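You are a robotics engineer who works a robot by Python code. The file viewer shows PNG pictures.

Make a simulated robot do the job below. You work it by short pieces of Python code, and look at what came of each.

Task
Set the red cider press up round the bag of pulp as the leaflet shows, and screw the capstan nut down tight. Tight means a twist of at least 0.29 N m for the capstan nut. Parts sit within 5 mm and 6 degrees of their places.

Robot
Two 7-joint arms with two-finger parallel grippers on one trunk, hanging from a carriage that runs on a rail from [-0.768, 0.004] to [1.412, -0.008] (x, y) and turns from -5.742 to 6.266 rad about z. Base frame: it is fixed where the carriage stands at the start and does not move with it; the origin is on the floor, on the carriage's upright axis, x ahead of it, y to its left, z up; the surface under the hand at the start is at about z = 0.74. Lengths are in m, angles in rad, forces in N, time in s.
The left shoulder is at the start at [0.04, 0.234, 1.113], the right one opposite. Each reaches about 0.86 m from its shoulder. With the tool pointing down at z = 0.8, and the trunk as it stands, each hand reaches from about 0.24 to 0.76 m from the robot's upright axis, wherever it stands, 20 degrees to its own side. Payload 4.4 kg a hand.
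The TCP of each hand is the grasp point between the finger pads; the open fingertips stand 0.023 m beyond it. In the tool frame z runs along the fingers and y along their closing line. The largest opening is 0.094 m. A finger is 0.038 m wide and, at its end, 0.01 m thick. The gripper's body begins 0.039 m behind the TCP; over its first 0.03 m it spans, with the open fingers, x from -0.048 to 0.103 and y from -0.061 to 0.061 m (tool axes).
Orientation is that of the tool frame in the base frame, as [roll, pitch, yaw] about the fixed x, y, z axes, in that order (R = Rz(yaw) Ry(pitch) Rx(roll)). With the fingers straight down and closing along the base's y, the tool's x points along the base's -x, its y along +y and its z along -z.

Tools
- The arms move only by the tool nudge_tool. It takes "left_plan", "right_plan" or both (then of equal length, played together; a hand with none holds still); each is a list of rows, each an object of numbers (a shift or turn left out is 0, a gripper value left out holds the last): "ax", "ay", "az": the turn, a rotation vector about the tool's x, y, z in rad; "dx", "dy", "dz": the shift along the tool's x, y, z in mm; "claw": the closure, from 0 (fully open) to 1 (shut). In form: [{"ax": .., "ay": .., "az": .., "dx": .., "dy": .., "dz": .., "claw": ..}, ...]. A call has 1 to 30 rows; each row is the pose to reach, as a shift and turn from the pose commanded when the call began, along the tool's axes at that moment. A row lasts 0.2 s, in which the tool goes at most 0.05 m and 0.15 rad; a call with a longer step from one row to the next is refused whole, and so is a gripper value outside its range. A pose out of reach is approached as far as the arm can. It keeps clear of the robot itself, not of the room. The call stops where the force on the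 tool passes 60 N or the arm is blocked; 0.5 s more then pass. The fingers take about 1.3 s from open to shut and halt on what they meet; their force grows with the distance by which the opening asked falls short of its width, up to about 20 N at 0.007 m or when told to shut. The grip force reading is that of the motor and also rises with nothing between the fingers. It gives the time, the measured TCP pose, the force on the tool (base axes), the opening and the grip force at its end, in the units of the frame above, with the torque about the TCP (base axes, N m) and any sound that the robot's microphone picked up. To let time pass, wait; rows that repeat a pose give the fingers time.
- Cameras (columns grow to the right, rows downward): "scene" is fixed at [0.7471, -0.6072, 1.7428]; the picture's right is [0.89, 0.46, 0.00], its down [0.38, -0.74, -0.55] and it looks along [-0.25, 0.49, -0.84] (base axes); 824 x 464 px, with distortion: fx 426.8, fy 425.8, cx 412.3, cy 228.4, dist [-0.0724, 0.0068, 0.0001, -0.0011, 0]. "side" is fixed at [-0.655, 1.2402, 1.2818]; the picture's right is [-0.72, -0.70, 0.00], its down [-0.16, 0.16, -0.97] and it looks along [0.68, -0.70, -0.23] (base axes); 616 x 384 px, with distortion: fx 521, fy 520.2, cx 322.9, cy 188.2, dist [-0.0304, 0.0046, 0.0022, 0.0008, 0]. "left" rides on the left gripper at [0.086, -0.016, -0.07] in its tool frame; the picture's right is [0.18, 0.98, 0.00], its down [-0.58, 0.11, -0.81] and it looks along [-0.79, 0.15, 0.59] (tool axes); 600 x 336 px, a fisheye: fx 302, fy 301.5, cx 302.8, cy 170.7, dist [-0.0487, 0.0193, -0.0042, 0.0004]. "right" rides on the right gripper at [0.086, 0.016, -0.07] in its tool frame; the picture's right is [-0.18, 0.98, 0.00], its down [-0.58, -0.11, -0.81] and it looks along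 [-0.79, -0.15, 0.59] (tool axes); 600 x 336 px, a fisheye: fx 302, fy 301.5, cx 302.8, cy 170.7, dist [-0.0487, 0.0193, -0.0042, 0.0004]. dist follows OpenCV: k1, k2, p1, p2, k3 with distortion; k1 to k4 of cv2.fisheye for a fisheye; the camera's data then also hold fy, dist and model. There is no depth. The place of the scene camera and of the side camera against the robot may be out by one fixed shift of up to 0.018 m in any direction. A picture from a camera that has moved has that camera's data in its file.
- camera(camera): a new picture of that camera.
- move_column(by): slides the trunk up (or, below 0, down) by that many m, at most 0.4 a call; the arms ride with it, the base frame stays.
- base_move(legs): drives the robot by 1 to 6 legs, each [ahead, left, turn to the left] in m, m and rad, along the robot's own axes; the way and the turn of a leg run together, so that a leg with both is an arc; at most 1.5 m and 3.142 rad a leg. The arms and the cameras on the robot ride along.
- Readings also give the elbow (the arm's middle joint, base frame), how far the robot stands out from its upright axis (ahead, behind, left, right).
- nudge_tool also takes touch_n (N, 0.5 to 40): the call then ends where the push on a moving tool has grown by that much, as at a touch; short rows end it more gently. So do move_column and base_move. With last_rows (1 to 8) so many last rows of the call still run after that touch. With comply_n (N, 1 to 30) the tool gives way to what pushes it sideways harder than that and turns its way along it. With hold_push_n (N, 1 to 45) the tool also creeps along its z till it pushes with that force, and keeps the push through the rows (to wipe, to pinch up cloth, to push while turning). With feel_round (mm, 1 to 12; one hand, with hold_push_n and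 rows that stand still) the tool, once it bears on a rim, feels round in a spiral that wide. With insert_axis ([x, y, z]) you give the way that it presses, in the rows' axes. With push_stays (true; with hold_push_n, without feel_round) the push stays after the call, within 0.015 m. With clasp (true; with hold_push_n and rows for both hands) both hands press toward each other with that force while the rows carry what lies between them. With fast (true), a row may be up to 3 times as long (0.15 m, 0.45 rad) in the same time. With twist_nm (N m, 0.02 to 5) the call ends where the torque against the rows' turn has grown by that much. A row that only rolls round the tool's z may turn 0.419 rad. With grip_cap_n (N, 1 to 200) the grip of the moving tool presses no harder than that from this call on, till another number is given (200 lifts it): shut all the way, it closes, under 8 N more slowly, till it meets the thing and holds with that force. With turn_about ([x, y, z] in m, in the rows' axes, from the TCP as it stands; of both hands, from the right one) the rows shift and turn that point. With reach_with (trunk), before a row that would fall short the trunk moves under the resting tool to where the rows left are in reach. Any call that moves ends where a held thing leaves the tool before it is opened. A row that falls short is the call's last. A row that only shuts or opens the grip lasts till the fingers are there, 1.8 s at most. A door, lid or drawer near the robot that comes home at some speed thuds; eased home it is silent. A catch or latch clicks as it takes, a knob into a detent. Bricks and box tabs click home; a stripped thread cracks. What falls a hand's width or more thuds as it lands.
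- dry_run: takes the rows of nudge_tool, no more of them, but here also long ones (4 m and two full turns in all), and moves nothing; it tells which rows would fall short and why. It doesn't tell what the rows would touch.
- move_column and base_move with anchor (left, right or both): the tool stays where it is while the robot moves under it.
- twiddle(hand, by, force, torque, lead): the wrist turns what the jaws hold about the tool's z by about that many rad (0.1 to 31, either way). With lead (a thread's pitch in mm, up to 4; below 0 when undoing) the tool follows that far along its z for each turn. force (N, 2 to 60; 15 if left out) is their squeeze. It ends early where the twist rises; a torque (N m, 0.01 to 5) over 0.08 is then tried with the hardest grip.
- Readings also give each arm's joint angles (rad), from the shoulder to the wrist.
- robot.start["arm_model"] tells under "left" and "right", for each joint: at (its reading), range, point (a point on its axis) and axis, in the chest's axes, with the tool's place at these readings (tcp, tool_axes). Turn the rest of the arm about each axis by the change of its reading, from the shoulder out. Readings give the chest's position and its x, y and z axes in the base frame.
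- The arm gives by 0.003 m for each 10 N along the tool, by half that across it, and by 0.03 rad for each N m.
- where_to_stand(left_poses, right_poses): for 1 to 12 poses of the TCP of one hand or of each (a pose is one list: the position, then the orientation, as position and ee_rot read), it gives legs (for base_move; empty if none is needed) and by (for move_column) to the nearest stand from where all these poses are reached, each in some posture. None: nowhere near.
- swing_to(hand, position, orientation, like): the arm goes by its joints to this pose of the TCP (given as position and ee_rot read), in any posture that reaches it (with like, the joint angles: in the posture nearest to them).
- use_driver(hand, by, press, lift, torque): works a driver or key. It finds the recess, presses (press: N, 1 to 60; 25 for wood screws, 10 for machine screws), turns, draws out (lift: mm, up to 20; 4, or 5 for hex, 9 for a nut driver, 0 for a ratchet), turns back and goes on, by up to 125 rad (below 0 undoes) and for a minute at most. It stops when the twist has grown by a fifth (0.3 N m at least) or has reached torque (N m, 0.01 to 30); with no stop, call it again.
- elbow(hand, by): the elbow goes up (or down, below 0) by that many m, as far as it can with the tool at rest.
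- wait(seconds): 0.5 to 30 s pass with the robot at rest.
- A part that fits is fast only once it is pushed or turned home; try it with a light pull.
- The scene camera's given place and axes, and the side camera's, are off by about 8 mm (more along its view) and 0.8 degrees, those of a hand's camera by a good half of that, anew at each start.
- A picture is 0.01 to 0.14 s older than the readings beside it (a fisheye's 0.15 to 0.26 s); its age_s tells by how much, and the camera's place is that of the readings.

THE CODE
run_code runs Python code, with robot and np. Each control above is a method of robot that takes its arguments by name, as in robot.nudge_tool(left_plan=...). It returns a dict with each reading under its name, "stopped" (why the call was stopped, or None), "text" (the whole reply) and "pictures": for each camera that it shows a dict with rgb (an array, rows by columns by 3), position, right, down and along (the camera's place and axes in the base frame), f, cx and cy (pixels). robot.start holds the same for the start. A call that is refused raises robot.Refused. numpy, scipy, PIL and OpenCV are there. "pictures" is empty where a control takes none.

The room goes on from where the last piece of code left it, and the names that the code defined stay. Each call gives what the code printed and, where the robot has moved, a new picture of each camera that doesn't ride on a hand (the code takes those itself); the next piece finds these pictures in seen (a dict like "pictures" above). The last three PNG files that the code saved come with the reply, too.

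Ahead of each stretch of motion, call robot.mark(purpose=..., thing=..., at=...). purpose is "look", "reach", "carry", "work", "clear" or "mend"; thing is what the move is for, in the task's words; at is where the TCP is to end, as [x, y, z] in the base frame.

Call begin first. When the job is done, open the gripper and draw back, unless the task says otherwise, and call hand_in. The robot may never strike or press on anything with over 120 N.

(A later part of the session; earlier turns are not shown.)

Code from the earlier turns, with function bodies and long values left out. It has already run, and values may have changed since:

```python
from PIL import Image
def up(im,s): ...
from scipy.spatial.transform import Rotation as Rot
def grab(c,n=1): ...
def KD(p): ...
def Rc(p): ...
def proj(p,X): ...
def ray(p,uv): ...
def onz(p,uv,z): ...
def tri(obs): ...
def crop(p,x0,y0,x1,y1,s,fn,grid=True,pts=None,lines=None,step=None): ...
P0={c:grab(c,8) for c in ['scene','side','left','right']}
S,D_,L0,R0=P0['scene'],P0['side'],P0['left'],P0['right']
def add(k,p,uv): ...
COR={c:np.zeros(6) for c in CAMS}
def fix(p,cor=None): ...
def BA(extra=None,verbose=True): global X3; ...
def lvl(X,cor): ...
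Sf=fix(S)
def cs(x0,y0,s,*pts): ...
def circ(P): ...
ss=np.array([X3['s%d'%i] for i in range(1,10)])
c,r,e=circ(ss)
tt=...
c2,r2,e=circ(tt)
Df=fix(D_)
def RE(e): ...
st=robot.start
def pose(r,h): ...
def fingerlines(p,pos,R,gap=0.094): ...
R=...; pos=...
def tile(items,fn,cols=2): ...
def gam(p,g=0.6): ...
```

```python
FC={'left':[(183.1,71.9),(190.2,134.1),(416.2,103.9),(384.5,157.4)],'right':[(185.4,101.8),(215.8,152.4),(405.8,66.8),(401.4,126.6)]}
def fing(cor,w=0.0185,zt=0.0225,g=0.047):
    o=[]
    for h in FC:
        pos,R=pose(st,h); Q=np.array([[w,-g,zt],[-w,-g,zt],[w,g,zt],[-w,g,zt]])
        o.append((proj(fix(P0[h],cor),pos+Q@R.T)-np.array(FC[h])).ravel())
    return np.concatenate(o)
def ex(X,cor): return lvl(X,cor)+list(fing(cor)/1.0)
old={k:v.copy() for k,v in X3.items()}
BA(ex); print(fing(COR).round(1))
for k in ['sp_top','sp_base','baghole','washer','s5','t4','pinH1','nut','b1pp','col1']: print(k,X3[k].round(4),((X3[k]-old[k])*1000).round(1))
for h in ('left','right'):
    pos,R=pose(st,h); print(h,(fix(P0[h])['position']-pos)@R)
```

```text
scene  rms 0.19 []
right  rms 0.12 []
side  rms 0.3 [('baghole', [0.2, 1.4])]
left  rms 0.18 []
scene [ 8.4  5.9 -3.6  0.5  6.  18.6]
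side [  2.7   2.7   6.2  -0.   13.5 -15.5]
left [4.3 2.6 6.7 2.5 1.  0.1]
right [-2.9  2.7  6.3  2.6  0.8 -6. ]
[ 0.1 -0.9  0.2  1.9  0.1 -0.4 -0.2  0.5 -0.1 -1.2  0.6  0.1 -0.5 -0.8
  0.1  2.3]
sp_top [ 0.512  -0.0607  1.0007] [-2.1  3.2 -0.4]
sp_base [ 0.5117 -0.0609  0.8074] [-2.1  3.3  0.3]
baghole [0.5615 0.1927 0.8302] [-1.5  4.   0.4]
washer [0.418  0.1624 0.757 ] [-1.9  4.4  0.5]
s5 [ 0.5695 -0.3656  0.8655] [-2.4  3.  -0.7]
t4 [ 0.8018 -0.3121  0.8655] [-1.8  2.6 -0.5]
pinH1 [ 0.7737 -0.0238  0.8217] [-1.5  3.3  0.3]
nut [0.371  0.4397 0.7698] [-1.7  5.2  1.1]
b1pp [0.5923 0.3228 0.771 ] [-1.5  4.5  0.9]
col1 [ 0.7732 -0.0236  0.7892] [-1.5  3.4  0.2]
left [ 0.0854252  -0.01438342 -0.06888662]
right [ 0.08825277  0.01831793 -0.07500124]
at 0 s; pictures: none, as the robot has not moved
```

```python
Sf=fix(S); Df=fix(D_)
print('jug top',tri([(Sf,(542,8)),(Df,(117,170))]),'jug2',tri([(Sf,(625,2)),(Df,(12,178))]))
print('table edge',onz(Sf,[(257,393),(340,268),(470,82),(487,462),(560,272)],0.739).round(3))
print('trunk', onz(Df,[(447,203),(522,182)],0.93).round(3),onz(Sf,[(252,157),(322,90)],0.93).round(3))
AM=st['arm_model']
def FK(h,q,chest=np.array([0,0,1.1128]),CR=np.eye(3)):
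    m=AM[h]; R=np.eye(3); t=np.zeros(3); pts=[]; axs=[]
    for i in range(7):
        p=R@np.array(m['point'][i])+t; a=R@np.array(m['axis'][i]); a/=np.linalg.norm(a); pts.append(p); axs.append(a)
        Q=Rot.from_rotvec(a*(q[i]-m['at'][i])).as_matrix(); R=Q@R; t=Q@(t-p)+p
    tcp=R@np.array(m['tcp'])+t; TR=R@np.array(m['tool_axes']).T
    return CR@tcp+chest,CR@TR,np.array(pts)@CR.T+chest,np.array(axs)@CR.T
def IK(h,q,pos,R,chest,CR=np.eye(3),it=30):
    q=np.array(q,float); rg=np.array(AM[h]['range'])
    for k in range(it):
        p,Rr,pts,axs=FK(h,q,chest,CR); e=np.r_[pos-p,Rot.from_matrix(R@Rr.T).as_rotvec()]
        if np.abs(e).max()<1e-5: break
        J=np.array([np.r_[np.cross(axs[i],p-pts[i]),axs[i]] for i in range(7)]).T
        act=np.ones(7,bool)
        for _ in range(3):
            Ja=J*act; dq=Ja.T@np.linalg.solve(Ja@Ja.T+1e-5*np.eye(6),e)
            bad=((q<=rg[:,0]+1e-6)&(dq<0))|((q>=rg[:,1]-1e-6)&(dq>0))
            if not (bad&act).any(): break
            act&=~bad
        dq*=min(1,0.3/np.abs(dq).max()); q=np.clip(q+dq,rg[:,0],rg[:,1])
    return q,np.abs(e).max()
def Rd(yaw,tilt=0,roll=0):
    # fingers down; tool x at azimuth yaw (deg); tilt>0 leans the fingers toward tool -x
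    y=np.radians(yaw); R=np.array([[np.cos(y),np.sin(y),0],[np.sin(y),-np.cos(y),0],[0,0,-1]]).T
    return R@Rot.from_euler('y',-np.radians(tilt)).as_matrix()@Rot.from_euler('x',np.radians(roll)).as_matrix()
def segd(a,b,p):
    t=np.clip((p-a)@(b-a)/((b-a)@(b-a)),0,1); return np.linalg.norm(a+t*(b-a)-p)
SP=np.array([0.512,-0.061]); BAG=np.array([0.562,0.191])
def u(az): return np.array([np.cos(np.radians(az)),np.sin(np.radians(az))])
def simpath(h,q,chest,W,n=15):
    out=[]
    for (p0,y0,t0),(p1,y1,t1) in zip(W[:-1],W[1:]):
        for s in np.linspace(0,1,n)[1:]:
            q,e=IK(h,q,np.array(p0)*(1-s)+np.array(p1)*s,Rd(y0+(y1-y0)*s,t0+(t1-t0)*s),chest)
        _,_,pts,_=FK(h,q,chest)
        print('  ',h,np.round(p1,3),'q',q.round(2),'err %.4f'%e,'elbow',pts[3].round(3),'forearm-spindle %.3f'%segd(pts[3],pts[5],np.r_[SP,1.0]))
    return q
for bx,dz in ((0,0),(0.15,0),(0.15,0.12)):
    chest=np.array([bx,0,1.1128+dz]); print(bx,dz)
    for h,az,y0 in (('left',100,180),('right',-80,180)):
        p0=np.array(st[h+'_position'])+[bx,0,dz]
        simpath(h,AM[h]['at'],chest,[(p0,y0,0),(np.r_[BAG+0.085*u(az),1.05],az,8),(np.r_[BAG+0.077*u(az),0.812],az,8),(np.r_[BAG+0.077*u(az),1.085],az,8),(np.r_[SP+0.077*u(az),1.085],az,8),(np.r_[SP+0.077*u(az),0.88],az,8)])
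```

```text
jug top (array([0.52180728, 0.72418859, 1.03602888]), [array([ 0.5, -0.7]), array([0.7, 0.8])]) jug2 (array([0.74404721, 0.89935479, 1.02440824]), [array([-2.3,  3.3]), array([-3. , -3.8])])
table edge [[ 0.347 -0.571  0.739]
 [ 0.342 -0.216  0.739]
 [ 0.345  0.65   0.739]
 [ 0.856 -0.464  0.739]
 [ 0.859  0.039  0.739]]
trunk [[ 0.002  0.104  0.93 ]
 [-0.033 -0.27   0.93 ]] [[ 0.049 -0.125  0.93 ]
 [ 0.059  0.175  0.93 ]]
0 0
   left [0.547 0.275 1.05 ] q [ 1.46  0.84 -1.12  1.67  1.61 -1.82 -0.57] err 0.0000 elbow [0.31  0.495 1.095] forearm-spindle 0.416
   left [0.549 0.267 0.812] q [ 1.09  0.83 -1.27  1.63  1.34 -1.42 -0.65] err 0.0000 elbow [0.288 0.491 0.995] forearm-spindle 0.353
   left [0.549 0.267 1.085] q [ 1.52  0.81 -1.11  1.64  1.64 -1.88 -0.55] err 0.0000 elbow [0.32  0.485 1.111] forearm-spindle 0.429
   left [0.499 0.015 1.085] q [ 1.57  0.33 -1.19  1.69  1.62 -1.81 -0.02] err 0.0000 elbow [0.404 0.327 1.123] forearm-spindle 0.265
   left [0.499 0.015 0.88 ] q [ 1.27  0.38 -1.38  1.74  1.31 -1.55 -0.08] err 0.0000 elbow [0.385 0.344 1.01 ] forearm-spindle 0.107
   right [0.577 0.107 1.05 ] q [ 1.64 -0.04 -1.37  1.06 -1.52  1.66  2.52] err 0.0000 elbow [ 0.411 -0.187  1.145] forearm-spindle 0.175
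   right [0.575 0.115 0.812] q [ 1.31 -0.07 -1.56  0.99 -1.72  1.35  2.45] err 0.0000 elbow [ 0.399 -0.176  1.017] forearm-spindle 0.030
   right [0.575 0.115 1.085] q [ 1.7  -0.08 -1.35  1.   -1.49  1.71  2.51] err 0.0000 elbow [ 0.407 -0.173  1.166] forearm-spindle 0.200
   right [ 0.525 -0.137  1.085] q [ 1.62  0.6  -1.27  1.69 -1.4   1.78  2.53] err 0.0000 elbow [ 0.365 -0.421  1.139] forearm-spindle 0.265
   right [ 0.525 -0.137  0.88 ] q [ 1.32  0.64 -1.42  1.74 -1.69  1.49  2.48] err 0.0000 elbow [ 0.35  -0.433  1.037] forearm-spindle 0.107
0.15 0
   left [0.547 0.275 1.05 ] q [ 1.39  1.1  -1.03  2.21  1.78 -1.79 -0.27] err 0.0000 elbow [0.382 0.557 1.094] forearm-spindle 0.416
   left [0.549 0.267 0.812] q [ 0.96  1.1  -1.28  2.17  1.25 -1.37 -0.36] err 0.0000 elbow [0.356 0.554 1.006] forearm-spindle 0.353
   left [0.549 0.267 1.085] q [ 1.46  1.05 -1.    2.18  1.84 -1.85 -0.23] err 0.0000 elbow [0.399 0.547 1.107] forearm-spindle 0.429
   left [0.499 0.015 1.085] q [ 1.61  0.36 -1.18  2.16  1.77 -1.76  0.44] err 0.0000 elbow [0.55  0.341 1.138] forearm-spindle 0.265
   left [0.499 0.015 0.88 ] q [ 1.26  0.43 -1.5   2.22  1.26 -1.56  0.37] err 0.0000 elbow [0.528 0.361 1.008] forearm-spindle 0.107
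   right [0.577 0.107 1.05 ] q [ 1.75  0.1  -1.5   1.68 -1.36  1.5   3.  ] err 0.0000 elbow [ 0.559 -0.24   1.182] forearm-spindle 0.205
   right [0.575 0.115 0.812] q [ 1.69 -0.06 -2.12  1.63 -1.44  0.88  3.  ] err 0.0000 elbow [ 0.562 -0.187  1.141] forearm-spindle 0.081
   right [0.575 0.115 1.085] q [ 2.07  0.06 -1.76  1.64 -1.04  1.27  2.87] err 0.0000 elbow [ 0.523 -0.227  1.286] forearm-spindle 0.267
   right [ 0.525 -0.137  1.085] q [ 2.16  0.76 -1.83  2.21 -1.08  1.33  2.76] err 0.0000 elbow [ 0.436 -0.472  1.269] forearm-spindle 0.265
   right [ 0.525 -0.137  0.88 ] q [ 1.81  0.71 -2.1   2.27 -1.63  1.04  2.92] err 0.0000 elbow [ 0.488 -0.457  1.169] forearm-spindle 0.107
0.15 0.12
   left [0.547 0.275 1.05 ] q [ 1.2   1.16 -1.2   2.25  1.51 -1.55 -0.33] err 0.0000 elbow [0.359 0.565 1.178] forearm-spindle 0.416
   left [0.549 0.267 0.812] q [ 0.83  1.01 -1.43  1.96  1.07 -1.15 -0.41] err 0.0000 elbow [0.359 0.535 1.083] forearm-spindle 0.353
   left [0.549 0.267 1.085] q [ 1.26  1.13 -1.17  2.26  1.59 -1.62 -0.29] err 0.0000 elbow [0.371 0.56  1.188] forearm-spindle 0.429
   left [0.499 0.015 1.085] q [ 1.35  0.39 -1.31  2.24  1.46 -1.7   0.41] err 0.0000 elbow [0.541 0.35  1.163] forearm-spindle 0.265
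   left [0.499 0.015 0.88 ] q [ 1.04  0.44 -1.6   2.08  0.99 -1.45  0.25] err 0.0000 elbow [0.493 0.364 1.053] forearm-spindle 0.107
   right [0.577 0.107 1.05 ] q [ 1.4   0.09 -1.44  1.72 -1.71  1.57  3.  ] err 0.0000 elbow [ 0.561 -0.239  1.171] forearm-spindle 0.200
   right [0.575 0.115 0.812] q [ 1.07  0.04 -1.69  1.43 -2.01  1.24  2.85] err 0.0000 elbow [ 0.518 -0.219  1.05 ] forearm-spindle 0.038
   right [0.575 0.115 1.085] q [ 1.35  0.05 -1.29  1.71 -1.74  1.72  3.  ] err 0.0000 elbow [ 0.558 -0.221  1.158] forearm-spindle 0.202
   right [ 0.525 -0.137  1.085] q [ 1.08  0.67 -0.95  2.29 -1.64  1.9   2.89] err 0.0000 elbow [ 0.471 -0.447  1.102] forearm-spindle 0.264
   right [ 0.525 -0.137  0.88 ] q [ 0.73  0.72 -1.18  2.13 -2.13  1.58  2.64] err 0.0000 elbow [ 0.401 -0.459  1.017] forearm-spindle 0.107
at 0 s; pictures: none, as the robot has not moved
```

```python
def IKel(h,q,pos,R,chest,ez,CR=np.eye(3)):
    q,e=IK(h,q,pos,R,chest,CR); rg=np.array(AM[h]['range'])
    for k in range(200):
        p,Rr,pts,axs=FK(h,q,chest,CR)
        if abs(pts[3][2]-ez)<0.002: break
        J=np.array([np.r_[np.cross(axs[i],p-pts[i]),axs[i]] for i in range(7)]).T
        n=np.linalg.svd(J)[2][-1]; g=sum(np.cross(axs[i],pts[3]-pts[i])[2]*n[i] for i in range(3))
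        if abs(g)<0.01: break
        q2=q+n*np.clip((ez-pts[3][2])/g,-0.03,0.03)
        if ((q2<rg[:,0]+0.05)&(q2<q)).any() or ((q2>rg[:,1]-0.05)&(q2>q)).any(): break
        q,e=IK(h,q2,pos,R,chest,CR)
    return q,e
chest=np.array([0.16,0,1.1128]); az=-78
q0=np.array([2.07,0.06,-1.76,1.64,-1.04,1.27,2.87])
for ez in (1.25,1.3,1.35,1.4):
    q,e=IKel('right',q0,np.r_[BAG+0.09*u(az),1.08],Rd(az,8),chest,ez); print(ez,q.round(2),FK('right',q,chest)[2][3].round(3))
    simpath('right',q,chest,[(np.r_[BAG+0.09*u(az),1.08],az,8),(np.r_[BAG+0.077*u(az),0.812],az,8),(np.r_[BAG+0.077*u(az),1.085],az,8),(np.r_[SP+0.077*u(az),1.085],az,8),(np.r_[SP+0.077*u(az),0.88],az,8)])

STATE={'r':st}; CMD={'left':Rd(180),'right':Rd(180)}; YAW={'left':(180,0),'right':(180,0)}
def cur(h): return np.array(STATE['r'][h+'_position'],float)
def curR(h): return RE(STATE['r'][h+'_ee_rot'])
def yt(R):
    return round(np.degrees(np.arctan2(R[1,0],R[0,0])),2),round(-np.degrees(np.arcsin(R[2,0])),2),round(np.degrees(np.arcsin(R[2,1])),2)
def show(r,hs=('left','right')):
    print('t',r['time'],'stopped:',r['stopped'])
    for h in hs:
        print(' ',h,r[h+'_position'],'yaw/tilt/roll',[float(a) for a in yt(RE(r[h+'_ee_rot']))],'F',r[h+'_ft_force'],'M',r[h+'_ft_torque'],'gap',r[h+'_finger_gap'],'grip',r[h+'_grasp_force'],'elbow',r[h+'_elbow'],'q',r[h+'_joint angles'])
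    known=('time:','left_','right_','trunk travel','robot x','stands out','chest ')
    for l in r['text'].split('\n'):
        if l.strip() and (not l.startswith(known) or 'mean' in l): print('   |',l)
def upd(r,hs=('left','right'),quiet=False):
    keep=dict(STATE['r']); keep.update(r); STATE['r']=keep
    if not quiet: show(keep,hs)
    return keep
def dense(W,blend=0.04):
    # W rows: x,y,z,yaw,tilt,claw ; corners rounded
    W=[np.array(w,float) for w in W]; out=[W[0]]
    for i in range(1,len(W)):
        if i<len(W)-1:
            l0=np.linalg.norm((W[i]-W[i-1])[:3]); l1=np.linalg.norm((W[i+1]-W[i])[:3])
            b=blend[i-1] if hasattr(blend,'__len__') else blend
            a=W[i]+(W[i-1]-W[i])*min(0.5,b/max(l0,1e-6)); c=W[i]+(W[i+1]-W[i])*min(0.5,b/max(l1,1e-6))
            out+=list(np.linspace(out[-1],a,20)[1:]); out+=[(1-s)**2*a+2*s*(1-s)*W[i]+s*s*c for s in np.linspace(0,1,20)[1:]]
        else: out+=list(np.linspace(out[-1],W[i],20)[1:])
    return np.array(out)
def cost(D,v,w):
    d=np.diff(D,axis=0); return np.r_[0,np.cumsum(np.maximum(np.maximum(np.linalg.norm(d[:,:3],axis=1)/v,np.radians(np.hypot(d[:,3],d[:,4]))/w),1e-6))]
def prof(n):
    sp=np.ones(n)
    if n>=5: sp[[0,-1]]=0.35; sp[[1,-2]]=0.75
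    elif n>=3: sp[[0,-1]]=0.6
    return np.cumsum(sp)/sp.sum(),sp.sum()
def nrows(c):
    n=1
    while prof(n)[1]<c-1e-9: n+=1
    return n
CLAW={'left':0.,'right':0.}
def mkrows(h,Q):
    R0=CMD[h]; p0=cur(h); rows=[]; prev=np.zeros(3)
    for w in Q:
        d=R0.T@(w[:3]-p0)*1000; a=Rot.from_matrix(R0.T@Rd(w[3],w[4])).as_rotvec(); n=np.linalg.norm(a)
        if n>1e-6:
            a2=a*(1-2*np.pi/n)
            if np.linalg.norm(a2-prev)<np.linalg.norm(a-prev): a=a2
        prev=a; rows.append(dict(dx=float(d[0]),dy=float(d[1]),dz=float(d[2]),ax=float(a[0]),ay=float(a[1]),az=float(a[2]),claw=float(np.clip(w[5],0,1))))
    return rows
def go(left=None,right=None,v=0.04,w=0.135,blend=0.04,dry=False,hold=0,quiet=False,**kw):
    Ds={}
    for h,W in (('left',left),('right',right)):
        if W is None: continue
        full=[np.r_[cur(h),YAW[h],CLAW[h]]]
        for x in W:
            x=list(x)+[None]*(6-len(x)); full.append(np.array([full[-1][i] if x[i] is None else x[i] for i in range(6)],float))
        D=dense(full,blend); Ds[h]=(D,cost(D,v,w))
    n=max(nrows(c[-1]) for D,c in Ds.values()); s=prof(n)[0]
    Qs={h:np.array([np.interp(s*c[-1],c,D[:,k]) for k in range(6)]).T for h,(D,c) in Ds.items()}
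    if hold: Qs={h:np.r_[Q,[Q[-1]]*hold] for h,Q in Qs.items()}; n+=hold
    if dry:
        r=robot.dry_run(**{h+'_plan':mkrows(h,Q[np.unique(np.linspace(0,n-1,min(n,30)).round().astype(int))]) for h,Q in Qs.items()}); print(n,'rows',r['text']); return r
    for i in range(0,n,30):
        r=robot.nudge_tool(**{h+'_plan':mkrows(h,Q[i:i+30]) for h,Q in Qs.items()},**kw)
        upd(r,list(Qs),quiet)
        for h,Q in Qs.items():
            e=Q[i:i+30][-1]
            if r['stopped'] and np.abs(Q[:,3:5]-np.array(YAW[h])).max()>0.01:
                y,t,_=yt(curR(h)); y+=360*round((e[3]-y)/360); YAW[h]=(y,t); CMD[h]=curR(h)
            else: YAW[h]=(e[3],e[4]); CMD[h]=Rd(e[3],e[4])
            CLAW[h]=e[5]
        if r['stopped']: break
    return STATE['r']
PIC={}
def snap(c,tag,n=4):
    p=grab(c,n); p['tag']=tag; PIC[tag]=p
    if c in ('left','right'): p['tcp']=cur(c); p['R']=curR(c); p['gap']=STATE['r'][c+'_finger_gap']
    return p
print(yt(Rd(100,8)))
```

```text
1.25 [ 1.95  0.11 -1.64  1.68 -1.17  1.37  2.91] [ 0.55  -0.244  1.25 ]
   right [0.578 0.116 0.812] q [ 1.58  0.   -1.98  1.65 -1.58  1.02  3.  ] err 0.0000 elbow [ 0.575 -0.206  1.102] forearm-spindle 0.076
   right [0.578 0.116 1.085] q [ 1.96  0.08 -1.63  1.65 -1.16  1.38  2.91] err 0.0000 elbow [ 0.549 -0.232  1.252] forearm-spindle 0.255
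   right [ 0.528 -0.136  1.085] q [ 2.    0.79 -1.63  2.23 -1.13  1.45  2.8 ] err 0.0000 elbow [ 0.462 -0.477  1.23 ] forearm-spindle 0.265
   right [ 0.528 -0.136  0.88 ] q [ 1.64  0.76 -1.9   2.29 -1.68  1.19  2.89] err 0.0000 elbow [ 0.491 -0.472  1.124] forearm-spindle 0.107
1.3 [ 2.11  0.08 -1.82  1.68 -1.    1.21  2.82] [ 0.526 -0.235  1.3  ]
   right [0.578 0.116 0.812] q [ 1.74 -0.09 -2.18  1.65 -1.38  0.81  2.97] err 0.0000 elbow [ 0.568 -0.174  1.159] forearm-spindle 0.092
   right [0.578 0.116 1.085] q [ 2.12  0.05 -1.81  1.65 -0.99  1.22  2.82] err 0.0000 elbow [ 0.525 -0.223  1.302] forearm-spindle 0.273
   right [ 0.528 -0.136  1.085] q [ 2.24  0.75 -1.9   2.23 -1.05  1.28  2.71] err 0.0000 elbow [ 0.438 -0.469  1.286] forearm-spindle 0.265
   right [ 0.528 -0.136  0.88 ] q [ 1.88  0.67 -2.18  2.29 -1.62  0.97  2.91] err 0.0000 elbow [ 0.5   -0.448  1.189] forearm-spindle 0.107
1.35 [ 2.29  0.02 -2.03  1.68 -0.76  1.04  2.67] [ 0.491 -0.213  1.349]
   right [0.578 0.116 0.812] q [ 1.92 -0.24 -2.39  1.65 -1.06  0.56  2.83] err 0.0000 elbow [ 0.545 -0.124  1.213] forearm-spindle 0.111
   right [0.578 0.116 1.085] q [ 2.29 -0.01 -2.01  1.65 -0.75  1.06  2.67] err 0.0000 elbow [ 0.49  -0.202  1.349] forearm-spindle 0.287
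   right [ 0.528 -0.136  1.085] q [ 2.49  0.65 -2.21  2.23 -0.9   1.07  2.56] err 0.0000 elbow [ 0.405 -0.441  1.351] forearm-spindle 0.265
   right [ 0.528 -0.136  0.88 ] q [ 2.13  0.46 -2.51  2.29 -1.52  0.63  2.91] err 0.0000 elbow [ 0.504 -0.385  1.275] forearm-spindle 0.107
1.4 [ 2.52 -0.14 -2.3   1.68 -0.33  0.88  2.34] [ 0.432 -0.16   1.399]
   right [0.578 0.116 0.812] q [ 2.05 -0.4  -2.57  1.65 -0.58  0.39  2.5 ] err 0.0000 elbow [ 0.513 -0.073  1.245] forearm-spindle 0.126
   right [0.578 0.116 1.085] q [ 2.47 -0.12 -2.23  1.65 -0.42  0.92  2.43] err 0.0000 elbow [ 0.443 -0.164  1.391] forearm-spindle 0.295
   right [ 0.528 -0.136  1.085] q [ 2.72  0.44 -2.52  2.23 -0.62  0.85  2.27] err 0.0000 elbow [ 0.364 -0.378  1.419] forearm-spindle 0.265
   right [ 0.528 -0.136  0.88 ] q [ 2.18  0.41 -2.57  2.29 -1.49  0.55  2.9 ] err 0.0000 elbow [ 0.503 -0.367  1.291] forearm-spindle 0.107
(np.float64(100.0), np.float64(8.0), np.float64(0.0))
at 0 s; pictures: none, as the robot has not moved
```

```python
for bx,az in ((0,-90),(0,-100),(0,-80)):
  chest=np.array([bx,0,1.1128]); print('==',bx,az)
  for ez in (1.22,1.28,1.31):
    q,e=IKel('right',[1.7,-0.08,-1.35,1.,-1.49,1.71,2.51],np.r_[BAG+0.09*u(az),1.08],Rd(az,8),chest,ez); print(ez,q.round(2),FK('right',q,chest)[2][3].round(3))
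    simpath('right',q,chest,[(np.r_[BAG+0.09*u(az),1.08],az,8),(np.r_[BAG+0.077*u(az),0.812],az,8),(np.r_[BAG+0.077*u(az),1.085],az,8),(np.r_[SP+0.077*u(az),1.085],az,8),(np.r_[SP+0.077*u(az),0.88],az,8)])
```

```text
== 0 -90
1.22 [ 1.87  0.   -1.67  1.15 -1.2   1.48  2.71] [ 0.399 -0.204  1.219]
   right [0.562 0.114 0.812] q [ 1.48 -0.06 -1.89  1.09 -1.44  1.13  2.71] err 0.0000 elbow [ 0.41  -0.18   1.071] forearm-spindle 0.037
   right [0.562 0.114 1.085] q [ 1.87 -0.04 -1.66  1.1  -1.2   1.49  2.7 ] err 0.0000 elbow [ 0.397 -0.19   1.22 ] forearm-spindle 0.235
   right [ 0.512 -0.138  1.085] q [ 1.92  0.65 -1.68  1.76 -1.21  1.5   2.67] err 0.0000 elbow [ 0.339 -0.437  1.218] forearm-spindle 0.265
   right [ 0.512 -0.138  0.88 ] q [ 1.62  0.65 -1.85  1.81 -1.53  1.2   2.71] err 0.0000 elbow [ 0.357 -0.437  1.121] forearm-spindle 0.107
1.28 [ 2.07 -0.05 -2.02  1.15 -0.84  1.28  2.58] [ 0.374 -0.186  1.279]
   right [0.562 0.114 0.812] q [ 1.67 -0.16 -2.24  1.09 -1.04  0.91  2.62] err 0.0000 elbow [ 0.406 -0.15   1.128] forearm-spindle 0.064
   right [0.562 0.114 1.085] q [ 2.06 -0.09 -2.01  1.1  -0.83  1.3   2.58] err 0.0000 elbow [ 0.373 -0.173  1.277] forearm-spindle 0.263
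   right [ 0.512 -0.138  1.085] q [ 2.25  0.56 -2.14  1.76 -0.95  1.22  2.52] err 0.0000 elbow [ 0.31  -0.41   1.307] forearm-spindle 0.265
   right [ 0.512 -0.138  0.88 ] q [ 1.95  0.49 -2.32  1.81 -1.25  0.85  2.63] err 0.0000 elbow [ 0.365 -0.392  1.218] forearm-spindle 0.107
1.31 [ 2.18 -0.12 -2.23  1.15 -0.59  1.18  2.46] [ 0.353 -0.164  1.308]
   right [0.562 0.114 0.812] q [ 1.76 -0.25 -2.45  1.09 -0.74  0.8   2.5 ] err 0.0000 elbow [ 0.396 -0.122  1.156] forearm-spindle 0.082
   right [0.562 0.114 1.085] q [ 2.17 -0.15 -2.22  1.1  -0.58  1.2   2.46] err 0.0000 elbow [ 0.352 -0.152  1.305] forearm-spindle 0.275
   right [ 0.512 -0.138  1.085] q [ 2.41  0.43 -2.4   1.76 -0.73  1.05  2.36] err 0.0000 elbow [ 0.29  -0.372  1.358] forearm-spindle 0.265
   right [ 0.512 -0.138  0.88 ] q [ 2.09  0.34 -2.57  1.81 -0.98  0.64  2.48] err 0.0000 elbow [ 0.364 -0.342  1.269] forearm-spindle 0.107
== 0 -100
1.22 [ 1.87  0.03 -1.65  1.24 -1.24  1.47  2.95] [ 0.4   -0.213  1.22 ]
   right [0.549 0.115 0.812] q [ 1.49 -0.04 -1.88  1.18 -1.51  1.12  2.96] err 0.0000 elbow [ 0.411 -0.188  1.072] forearm-spindle 0.042
   right [0.549 0.115 1.085] q [ 1.87 -0.01 -1.64  1.19 -1.24  1.48  2.94] err 0.0000 elbow [ 0.398 -0.198  1.221] forearm-spindle 0.237
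   right [ 0.499 -0.137  1.085] q [ 1.91  0.67 -1.65  1.82 -1.24  1.5   2.9 ] err 0.0000 elbow [ 0.335 -0.443  1.215] forearm-spindle 0.265
   right [ 0.499 -0.137  0.88 ] q [ 1.61  0.67 -1.83  1.87 -1.58  1.2   2.94] err 0.0000 elbow [ 0.352 -0.443  1.117] forearm-spindle 0.107
1.28 [ 2.06 -0.02 -1.96  1.24 -0.93  1.26  2.84] [ 0.375 -0.198  1.279]
   right [0.549 0.115 0.812] q [ 1.67 -0.14 -2.2   1.18 -1.15  0.89  2.9 ] err 0.0000 elbow [ 0.408 -0.159  1.13 ] forearm-spindle 0.066
   right [0.549 0.115 1.085] q [ 2.06 -0.06 -1.95  1.19 -0.92  1.29  2.83] err 0.0000 elbow [ 0.374 -0.184  1.277] forearm-spindle 0.264
   right [ 0.499 -0.137  1.085] q [ 2.22  0.6  -2.07  1.82 -1.03  1.23  2.77] err 0.0000 elbow [ 0.308 -0.422  1.298] forearm-spindle 0.265
   right [ 0.499 -0.137  0.88 ] q [ 1.92  0.54 -2.26  1.87 -1.36  0.88  2.91] err 0.0000 elbow [ 0.361 -0.406  1.208] forearm-spindle 0.107
1.31 [ 2.17 -0.07 -2.14  1.24 -0.72  1.16  2.74] [ 0.356 -0.18   1.308]
   right [0.549 0.115 0.812] q [ 1.76 -0.21 -2.38  1.18 -0.91  0.78  2.8 ] err 0.0000 elbow [ 0.399 -0.134  1.157] forearm-spindle 0.082
   right [0.549 0.115 1.085] q [ 2.16 -0.11 -2.13  1.19 -0.71  1.19  2.74] err 0.0000 elbow [ 0.356 -0.168  1.305] forearm-spindle 0.275
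   right [ 0.499 -0.137  1.085] q [ 2.38  0.5  -2.3   1.82 -0.86  1.08  2.65] err 0.0000 elbow [ 0.29  -0.394  1.343] forearm-spindle 0.265
   right [ 0.499 -0.137  0.88 ] q [ 2.07  0.4  -2.5   1.87 -1.16  0.66  2.81] err 0.0000 elbow [ 0.362 -0.361  1.26 ] forearm-spindle 0.107
== 0 -80
1.22 [ 1.87 -0.04 -1.7   1.04 -1.15  1.49  2.46] [ 0.397 -0.189  1.22 ]
   right [0.575 0.115 0.812] q [ 1.49 -0.1  -1.91  0.99 -1.36  1.14  2.45] err 0.0000 elbow [ 0.407 -0.167  1.072] forearm-spindle 0.038
   right [0.575 0.115 1.085] q [ 1.88 -0.07 -1.7   1.   -1.14  1.51  2.46] err 0.0000 elbow [ 0.395 -0.176  1.221] forearm-spindle 0.235
   right [ 0.525 -0.137  1.085] q [ 1.95  0.62 -1.73  1.69 -1.17  1.49  2.45] err 0.0000 elbow [ 0.342 -0.427  1.226] forearm-spindle 0.265
   right [ 0.525 -0.137  0.88 ] q [ 1.65  0.61 -1.89  1.74 -1.46  1.18  2.48] err 0.0000 elbow [ 0.363 -0.426  1.129] forearm-spindle 0.107
1.28 [ 2.08 -0.11 -2.12  1.04 -0.71  1.29  2.3 ] [ 0.37  -0.166  1.279]
   right [0.575 0.115 0.812] q [ 1.67 -0.21 -2.32  0.99 -0.88  0.92  2.32] err 0.0000 elbow [ 0.402 -0.133  1.128] forearm-spindle 0.068
   right [0.575 0.115 1.085] q [ 2.08 -0.14 -2.11  1.   -0.7   1.31  2.31] err 0.0000 elbow [ 0.368 -0.154  1.278] forearm-spindle 0.265
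   right [ 0.525 -0.137  1.085] q [ 2.3   0.49 -2.25  1.69 -0.84  1.18  2.24] err 0.0000 elbow [ 0.309 -0.388  1.325] forearm-spindle 0.265
   right [ 0.525 -0.137  0.88 ] q [ 1.99  0.42 -2.42  1.74 -1.08  0.79  2.34] err 0.0000 elbow [ 0.369 -0.367  1.236] forearm-spindle 0.107
1.31 [ 2.21 -0.21 -2.4   1.04 -0.37  1.2   2.14] [ 0.345 -0.135  1.309]
   right [0.575 0.115 0.812] q [ 1.76 -0.31 -2.57  0.99 -0.52  0.82  2.17] err 0.0000 elbow [ 0.389 -0.102  1.153] forearm-spindle 0.087
   right [0.575 0.115 1.085] q [ 2.19 -0.23 -2.37  1.   -0.39  1.23  2.16] err 0.0000 elbow [ 0.345 -0.128  1.304] forearm-spindle 0.277
   right [ 0.525 -0.137  1.085] q [ 2.46  0.32 -2.55  1.69 -0.54  1.02  2.02] err 0.0000 elbow [ 0.288 -0.336  1.377] forearm-spindle 0.265
   right [ 0.525 -0.137  0.88 ] q [ 2.07  0.32 -2.57  1.74 -0.9   0.68  2.22] err 0.0000 elbow [ 0.369 -0.335  1.264] forearm-spindle 0.107
at 0 s; pictures: none, as the robot has not moved
```

```python
for bx,dz,az in ((0.18,0.18,-75),(0.18,0.25,-75)):
  chest=np.array([bx,0,1.1128+dz]); print('==',bx,dz,az)
  for ez in (1.12+dz,1.2+dz):
    q,e=IKel('right',[1.7,-0.08,-1.35,1.6,-1.49,1.41,2.51],np.r_[BAG+0.09*u(az),1.08],Rd(az,8),chest,ez); print(ez,q.round(2),FK('right',q,chest)[2][3].round(3))
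    simpath('right',q,chest,[(np.r_[BAG+0.09*u(az),1.08],az,8),(np.r_[BAG+0.077*u(az),0.812],az,8),(np.r_[BAG+0.077*u(az),1.085],az,8),(np.r_[SP+0.077*u(az),1.085],az,8),(np.r_[SP+0.077*u(az),0.88],az,8)])
  az+=180; p0=np.array(st['left_position'])+[bx,0,dz]
  simpath('left',AM['left']['at'],chest,[(p0,180,0),(np.r_[BAG+0.085*u(az),1.05],az,8),(np.r_[BAG+0.077*u(az),0.812],az,8),(np.r_[BAG+0.077*u(az),1.085],az,8),(np.r_[SP+0.077*u(az),1.085],az,8),(np.r_[SP+0.077*u(az),0.88],az,8)])
```

```text
== 0.18 0.18 -75
1.3 [ 1.5   0.11 -1.64  1.78 -1.64  1.37  2.98] [ 0.594 -0.244  1.262]
   right [0.582 0.117 0.812] q [ 1.09 -0.02 -1.91  1.34 -1.95  1.04  2.82] err 0.0000 elbow [ 0.547 -0.199  1.111] forearm-spindle 0.070
   right [0.582 0.117 1.085] q [ 1.5   0.08 -1.63  1.76 -1.63  1.38  2.99] err 0.0000 elbow [ 0.595 -0.232  1.264] forearm-spindle 0.266
   right [ 0.532 -0.135  1.085] q [ 1.34  0.8  -1.48  2.35 -1.7   1.5   2.85] err 0.0000 elbow [ 0.497 -0.481  1.231] forearm-spindle 0.265
   right [ 0.532 -0.135  0.88 ] q [ 1.    0.74 -1.7   2.07 -2.14  1.22  2.72] err 0.0000 elbow [ 0.469 -0.464  1.13 ] forearm-spindle 0.107
1.38 [ 1.5   0.11 -1.64  1.78 -1.64  1.37  2.98] [ 0.594 -0.244  1.262]
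   right [0.582 0.117 0.812] q [ 1.09 -0.02 -1.91  1.34 -1.95  1.04  2.82] err 0.0000 elbow [ 0.547 -0.199  1.111] forearm-spindle 0.070
   right [0.582 0.117 1.085] q [ 1.5   0.08 -1.63  1.76 -1.63  1.38  2.99] err 0.0000 elbow [ 0.595 -0.232  1.264] forearm-spindle 0.266
   right [ 0.532 -0.135  1.085] q [ 1.34  0.8  -1.48  2.35 -1.7   1.5   2.85] err 0.0000 elbow [ 0.497 -0.481  1.231] forearm-spindle 0.265
   right [ 0.532 -0.135  0.88 ] q [ 1.    0.74 -1.7   2.07 -2.14  1.22  2.72] err 0.0000 elbow [ 0.469 -0.464  1.13 ] forearm-spindle 0.107
   left [0.54  0.273 1.05 ] q [ 1.08  1.21 -1.31  2.35  1.34 -1.41 -0.19] err 0.0000 elbow [0.365 0.574 1.225] forearm-spindle 0.414
   left [0.542 0.265 0.812] q [ 0.74  0.99 -1.52  1.92  0.92 -1.02 -0.25] err 0.0000 elbow [0.377 0.53  1.122] forearm-spindle 0.350
   left [0.542 0.265 1.085] q [ 1.15  1.19 -1.26  2.37  1.43 -1.48 -0.16] err 0.0000 elbow [0.375 0.572 1.234] forearm-spindle 0.427
   left [0.492 0.013 1.085] q [ 1.21  0.38 -1.4   2.33  1.27 -1.71  0.57] err 0.0000 elbow [0.558 0.345 1.17 ] forearm-spindle 0.265
   left [0.492 0.013 0.88 ] q [ 0.91  0.42 -1.68  2.06  0.81 -1.4   0.38] err 0.0000 elbow [0.498 0.36  1.074] forearm-spindle 0.107
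== 0.18 0.25 -75
1.37 [ 1.4   0.1  -1.73  1.73 -1.75  1.29  2.96] [ 0.589 -0.24   1.293]
   right [0.582 0.117 0.812] q [ 0.97 -0.08 -1.95  1.1  -1.96  0.93  2.69] err 0.0000 elbow [ 0.519 -0.175  1.143] forearm-spindle 0.074
   right [0.582 0.117 1.085] q [ 1.4   0.07 -1.72  1.71 -1.74  1.3   2.98] err 0.0000 elbow [ 0.589 -0.228  1.294] forearm-spindle 0.277
   right [ 0.532 -0.135  1.085] q [ 1.42  0.78 -1.81  2.29 -1.84  1.26  2.86] err 0.0000 elbow [ 0.504 -0.475  1.313] forearm-spindle 0.265
   right [ 0.532 -0.135  0.88 ] q [ 1.08  0.65 -1.96  1.9  -2.18  0.98  2.78] err 0.0000 elbow [ 0.493 -0.437  1.203] forearm-spindle 0.107
1.45 [ 1.4   0.1  -1.73  1.73 -1.75  1.29  2.96] [ 0.589 -0.24   1.293]
   right [0.582 0.117 0.812] q [ 0.97 -0.08 -1.95  1.1  -1.96  0.93  2.69] err 0.0000 elbow [ 0.519 -0.175  1.143] forearm-spindle 0.074
   right [0.582 0.117 1.085] q [ 1.4   0.07 -1.72  1.71 -1.74  1.3   2.98] err 0.0000 elbow [ 0.589 -0.228  1.294] forearm-spindle 0.277
   right [ 0.532 -0.135  1.085] q [ 1.42  0.78 -1.81  2.29 -1.84  1.26  2.86] err 0.0000 elbow [ 0.504 -0.475  1.313] forearm-spindle 0.265
   right [ 0.532 -0.135  0.88 ] q [ 1.08  0.65 -1.96  1.9  -2.18  0.98  2.78] err 0.0000 elbow [ 0.493 -0.437  1.203] forearm-spindle 0.107
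   left [0.54  0.273 1.05 ] q [ 0.98  1.18 -1.41  2.27  1.18 -1.29 -0.21] err 0.0000 elbow [0.366 0.568 1.271] forearm-spindle 0.414
   left [0.542 0.265 0.812] q [ 0.68  0.89 -1.57  1.72  0.88 -0.89 -0.29] err 0.0000 elbow [0.383 0.506 1.161] forearm-spindle 0.350
   left [0.542 0.265 1.085] q [ 1.04  1.17 -1.37  2.31  1.25 -1.36 -0.18] err 0.0000 elbow [0.372 0.568 1.281] forearm-spindle 0.427
   left [0.492 0.013 1.085] q [ 1.05  0.41 -1.47  2.28  1.06 -1.66  0.48] err 0.0000 elbow [0.531 0.354 1.189] forearm-spindle 0.265
   left [0.492 0.013 0.88 ] q [ 0.79  0.41 -1.69  1.89  0.71 -1.29  0.29] err 0.0000 elbow [0.471 0.354 1.11 ] forearm-spindle 0.107
at 0 s; pictures: none, as the robot has not moved
```

```python
def Rz(a): return Rot.from_euler('z',a).as_matrix()
def simpath(h,q,chest,W,n=15,CR=np.eye(3)):
    for (p0,y0,t0),(p1,y1,t1) in zip(W[:-1],W[1:]):
        for s in np.linspace(0,1,n)[1:]:
            q,e=IK(h,q,np.array(p0)*(1-s)+np.array(p1)*s,Rd(y0+(y1-y0)*s,t0+(t1-t0)*s),chest,CR)
        _,_,pts,_=FK(h,q,chest,CR)
        print('  ',h,np.round(p1,3),'q',q.round(2),'err %.4f'%e,'elbow',pts[3].round(3),'fa-sp %.3f'%segd(pts[3],pts[5],np.r_[SP,1.0]))
    return q
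for bx,dz,hd,az in ((0.16,0.15,0.2,-62),(0.14,0.2,0.3,-60),(0.18,0.2,0.15,-60)):
  chest=np.array([bx,0,1.1128+dz]); CR=Rz(hd); print('==',bx,dz,hd,az)
  q,e=IK('right',[1.5,0.1,-1.6,1.7,-1.6,1.41,2.8],np.r_[BAG+0.077*u(az),0.812],Rd(az,8),chest,CR)
  for ez in (1.0,1.05,1.1,1.15,1.2,1.25):
    q2,e=IKel('right',q,np.r_[BAG+0.077*u(az),0.812],Rd(az,8),chest,ez,CR); pts=FK('right',q2,chest,CR)[2]
    print('   sweep',q2.round(2),pts[3].round(3),round(segd(pts[3],pts[5],np.r_[SP,1.0]),3))
  simpath('right',q,chest,[(np.r_[BAG+0.077*u(az),0.812],az,8),(np.r_[BAG+0.077*u(az),1.085],az,8),(np.r_[SP+0.077*u(az),1.085],az,8),(np.r_[SP+0.077*u(az),0.88],az,8)],CR=CR)
  az+=180; p0=CR@np.array(st['left_position'])+[bx,0,dz]
  simpath('left',AM['left']['at'],chest,[(p0,180+np.degrees(hd),0),(np.r_[BAG+0.085*u(az),1.05],az,8),(np.r_[BAG+0.077*u(az),0.812],az,8),(np.r_[BAG+0.077*u(az),1.085],az,8),(np.r_[SP+0.077*u(az),1.085],az,8),(np.r_[SP+0.077*u(az),0.88],az,8)],CR=CR)
```

```text
== 0.16 0.15 0.2 -62
   sweep [ 0.77  0.19 -1.28  1.45 -2.27  1.45  2.42] [ 0.514 -0.209  1.   ] 0.046
   sweep [ 0.97  0.22 -1.57  1.45 -2.07  1.26  2.55] [ 0.557 -0.21   1.052] 0.07
   sweep [ 1.14  0.19 -1.83  1.45 -1.9   1.08  2.63] [ 0.584 -0.197  1.1  ] 0.093
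   sweep [ 1.31  0.13 -2.08  1.45 -1.73  0.89  2.69] [ 0.601 -0.171  1.15 ] 0.114
   sweep [ 1.46  0.02 -2.33  1.45 -1.53  0.68  2.71] [ 0.605 -0.133  1.198] 0.133
   sweep [ 1.55 -0.09 -2.51  1.45 -1.32  0.51  2.67] [ 0.599 -0.097  1.231] 0.146
   right [0.598 0.123 1.085] q [ 1.55  0.29 -1.59  1.79 -1.55  1.42  2.78] err 0.0000 elbow [ 0.621 -0.224  1.253] fa-sp 0.270
   right [ 0.548 -0.129  1.085] q [ 1.55  1.02 -1.61  2.38 -1.55  1.42  2.64] err 0.0000 elbow [ 0.524 -0.474  1.257] fa-sp 0.265
   right [ 0.548 -0.129  0.88 ] q [ 1.18  0.92 -1.83  2.15 -2.03  1.13  2.6 ] err 0.0000 elbow [ 0.525 -0.452  1.159] fa-sp 0.107
   left [0.522 0.266 1.05 ] q [ 1.19  0.91 -1.29  2.23  1.38 -1.55 -0.  ] err 0.0000 elbow [0.331 0.557 1.178] fa-sp 0.406
   left [0.526 0.259 0.812] q [ 0.84  0.78 -1.5   1.87  0.95 -1.17 -0.13] err 0.0000 elbow [0.316 0.518 1.074] fa-sp 0.341
   left [0.526 0.259 1.085] q [ 1.26  0.88 -1.25  2.24  1.45 -1.61  0.03] err 0.0000 elbow [0.345 0.553 1.192] fa-sp 0.419
   left [0.476 0.007 1.085] q [ 1.3   0.17 -1.39  2.19  1.33 -1.72  0.68] err 0.0000 elbow [0.5   0.342 1.166] fa-sp 0.265
   left [0.476 0.007 0.88 ] q [ 1.01  0.23 -1.71  1.98  0.9  -1.44  0.52] err 0.0000 elbow [0.449 0.353 1.062] fa-sp 0.107
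== 0.14 0.2 0.3 -60
   sweep [ 0.54  0.15 -0.92  1.33 -2.52  1.49  2.16] [ 0.456 -0.181  1.001] 0.013
   sweep [ 0.77  0.26 -1.33  1.33 -2.22  1.29  2.37] [ 0.518 -0.198  1.052] 0.05
   sweep [ 0.96  0.27 -1.65  1.33 -2.02  1.11  2.49] [ 0.557 -0.191  1.1  ] 0.081
   sweep [ 1.15  0.23 -1.96  1.33 -1.82  0.91  2.57] [ 0.583 -0.168  1.15 ] 0.109
   sweep [ 1.32  0.13 -2.27  1.33 -1.59  0.69  2.61] [ 0.596 -0.13   1.199] 0.133
   sweep [ 1.43  0.01 -2.51  1.33 -1.35  0.5   2.58] [ 0.594 -0.09   1.234] 0.149
   right [0.6   0.124 1.085] q [ 1.49  0.4  -1.66  1.79 -1.62  1.34  2.74] err 0.0000 elbow [ 0.622 -0.22   1.28 ] fa-sp 0.282
   right [ 0.55  -0.128  1.085] q [ 1.49  1.13 -1.72  2.36 -1.68  1.32  2.57] err 0.0000 elbow [ 0.522 -0.468  1.293] fa-sp 0.265
   right [ 0.55  -0.128  0.88 ] q [ 1.12  0.97 -1.9   2.04 -2.08  0.99  2.56] err 0.0000 elbow [ 0.533 -0.43   1.202] fa-sp 0.107
   left [0.52  0.265 1.05 ] q [ 1.16  0.75 -1.38  2.06  1.28 -1.49 -0.07] err 0.0000 elbow [0.302 0.538 1.201] fa-sp 0.404
   left [0.524 0.258 0.812] q [ 0.85  0.59 -1.55  1.62  0.96 -1.1  -0.23] err 0.0000 elbow [0.29  0.483 1.096] fa-sp 0.339
   left [0.524 0.258 1.085] q [ 1.22  0.73 -1.34  2.08  1.34 -1.55 -0.04] err 0.0000 elbow [0.314 0.535 1.215] fa-sp 0.418
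   left [0.474 0.006 1.085] q [ 1.2   0.1  -1.46  2.06  1.2  -1.68  0.55] err 0.0000 elbow [0.443 0.345 1.181] fa-sp 0.265
   left [0.474 0.006 0.88 ] q [ 0.94  0.13 -1.73  1.77  0.85 -1.36  0.38] err 0.0000 elbow [0.391 0.341 1.087] fa-sp 0.107
== 0.18 0.2 0.15 -60
   sweep [ 0.55  0.04 -1.05  1.31 -2.54  1.49  2.17] [ 0.459 -0.183  1.   ] 0.015
   sweep [ 0.79  0.12 -1.44  1.31 -2.23  1.29  2.38] [ 0.523 -0.2    1.051] 0.053
   sweep [ 0.98  0.12 -1.75  1.31 -2.02  1.1   2.51] [ 0.563 -0.192  1.1  ] 0.084
   sweep [ 1.16  0.06 -2.03  1.31 -1.81  0.9   2.59] [ 0.588 -0.169  1.15 ] 0.111
   sweep [ 1.32 -0.05 -2.32  1.31 -1.57  0.68  2.63] [ 0.6  -0.13  1.2 ] 0.135
   sweep [ 1.41 -0.16 -2.52  1.31 -1.36  0.52  2.6 ] [ 0.597 -0.095  1.231] 0.148
   right [0.6   0.124 1.085] q [ 1.47  0.22 -1.65  1.78 -1.63  1.36  2.76] err 0.0000 elbow [ 0.628 -0.22   1.274] fa-sp 0.280
   right [ 0.55  -0.128  1.085] q [ 1.48  0.94 -1.71  2.37 -1.69  1.34  2.63] err 0.0000 elbow [ 0.538 -0.471  1.287] fa-sp 0.265
   right [ 0.55  -0.128  0.88 ] q [ 1.12  0.82 -1.9   2.05 -2.11  1.05  2.58] err 0.0000 elbow [ 0.535 -0.44   1.183] fa-sp 0.107
   left [0.52  0.265 1.05 ] q [ 1.09  1.01 -1.36  2.31  1.24 -1.45  0.08] err 0.0000 elbow [0.341 0.565 1.214] fa-sp 0.404
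   left [0.524 0.258 0.812] q [ 0.76  0.82 -1.55  1.84  0.85 -1.06 -0.04] err 0.0000 elbow [0.336 0.516 1.111] fa-sp 0.339
   left [0.524 0.258 1.085] q [ 1.16  0.99 -1.32  2.33  1.32 -1.51  0.11] err 0.0000 elbow [0.353 0.562 1.226] fa-sp 0.418
   left [0.474 0.006 1.085] q [ 1.16  0.22 -1.46  2.27  1.17 -1.74  0.77] err 0.0000 elbow [0.517 0.338 1.169] fa-sp 0.265
   left [0.474 0.006 0.88 ] q [ 0.9   0.27 -1.75  1.96  0.76 -1.4   0.58] err 0.0000 elbow [0.456 0.35  1.078] fa-sp 0.107
at 0 s; pictures: none, as the robot has not moved
```

```python
AZ=-62
gR=np.r_[BAG+0.087*u(AZ),0.812]; gL=np.r_[BAG+0.087*u(AZ+180),0.812]
robot.mark(purpose='reach',thing='bag of pulp',at=gR.tolist())
r=upd(robot.move_column(by=0.15))
r=upd(robot.base_move(legs=[[0.16,-0.016,0.2]]))
print(r['text'])
a=snap('left','L1'); b=snap('right','R1')
up(a['rgb'],2).save('a.png'); up(b['rgb'],2).save('b.png')
```

```text
t 2.6 stopped: None
  left [0.4369, 0.295, 1.2703] yaw/tilt/roll [-179.97, -0.06, -0.03] F [0.8, 0.0, -0.1] M [-0.01, -0.01, 0.03] gap 0.0941 grip 0.2 elbow [0.2683, 0.5326, 1.2862] q [1.625, 0.993, -1.114, 1.984, 1.817, -2.014, 1.054]
  right [0.4946, -0.144, 1.2713] yaw/tilt/roll [179.97, 0.06, 0.03] F [-0.3, 0.5, 0.4] M [-0.03, 0.02, 0.02] gap 0.0938 grip 0.0 elbow [0.3719, -0.4114, 1.2902] q [1.618, 0.564, -1.134, 1.766, -1.431, 2.016, -1.899]
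t 4.3 stopped: None
  left [0.5273, 0.3784, 1.2728] yaw/tilt/roll [-168.34, -0.0, -0.02] F [0.0, 0.2, 0.7] M [-0.04, -0.01, -0.01] gap 0.0941 grip 0.2 elbow [0.3144, 0.5748, 1.2893] q [1.625, 0.993, -1.114, 1.983, 1.817, -2.016, 1.052]
  right [0.6719, -0.0421, 1.2723] yaw/tilt/roll [-168.45, -0.06, 0.03] F [1.5, -1.0, 0.0] M [-0.03, -0.03, -0.01] gap 0.0938 grip 0.0 elbow [0.604, -0.329, 1.2929] q [1.62, 0.564, -1.133, 1.765, -1.429, 2.016, -1.899]
time: 4.3
left_position: [0.5273, 0.3784, 1.2728]
left_ee_rot: [3.142, 0.0, -2.938]
left_ft_force: [0.0, 0.2, 0.7]
left_ft_torque: [-0.04, -0.01, -0.01]
left_finger_gap: 0.0941
left_grasp_force: 0.2
left_joint angles: [1.625, 0.993, -1.114, 1.983, 1.817, -2.016, 1.052]
left_elbow: [0.3144, 0.5748, 1.2893]
right_position: [0.6719, -0.0421, 1.2723]
right_ee_rot: [3.141, -0.001, -2.94]
right_ft_force: [1.5, -1.0, 0.0]
right_ft_torque: [-0.03, -0.03, -0.01]
right_finger_gap: 0.0938
right_grasp_force: 0.0
right_joint angles: [1.62, 0.564, -1.133, 1.765, -1.429, 2.016, -1.899]
right_elbow: [0.604, -0.329, 1.2929]
trunk travel left (down, up): [-0.398, 0.372]
robot x, y, heading: [0.1572, -0.0019, 0.201]
stands out: [0.544, 0.094, 0.612, 0.489]
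chest position: [0.1594, -0.0004, 1.2607]
chest axes: [[0.9794, 0.2018, 0.0005], [-0.2018, 0.9794, 0.0002], [-0.0004, -0.0003, 1.0]]
at 4 s; pictures: scene, side, a.png, b.png
```

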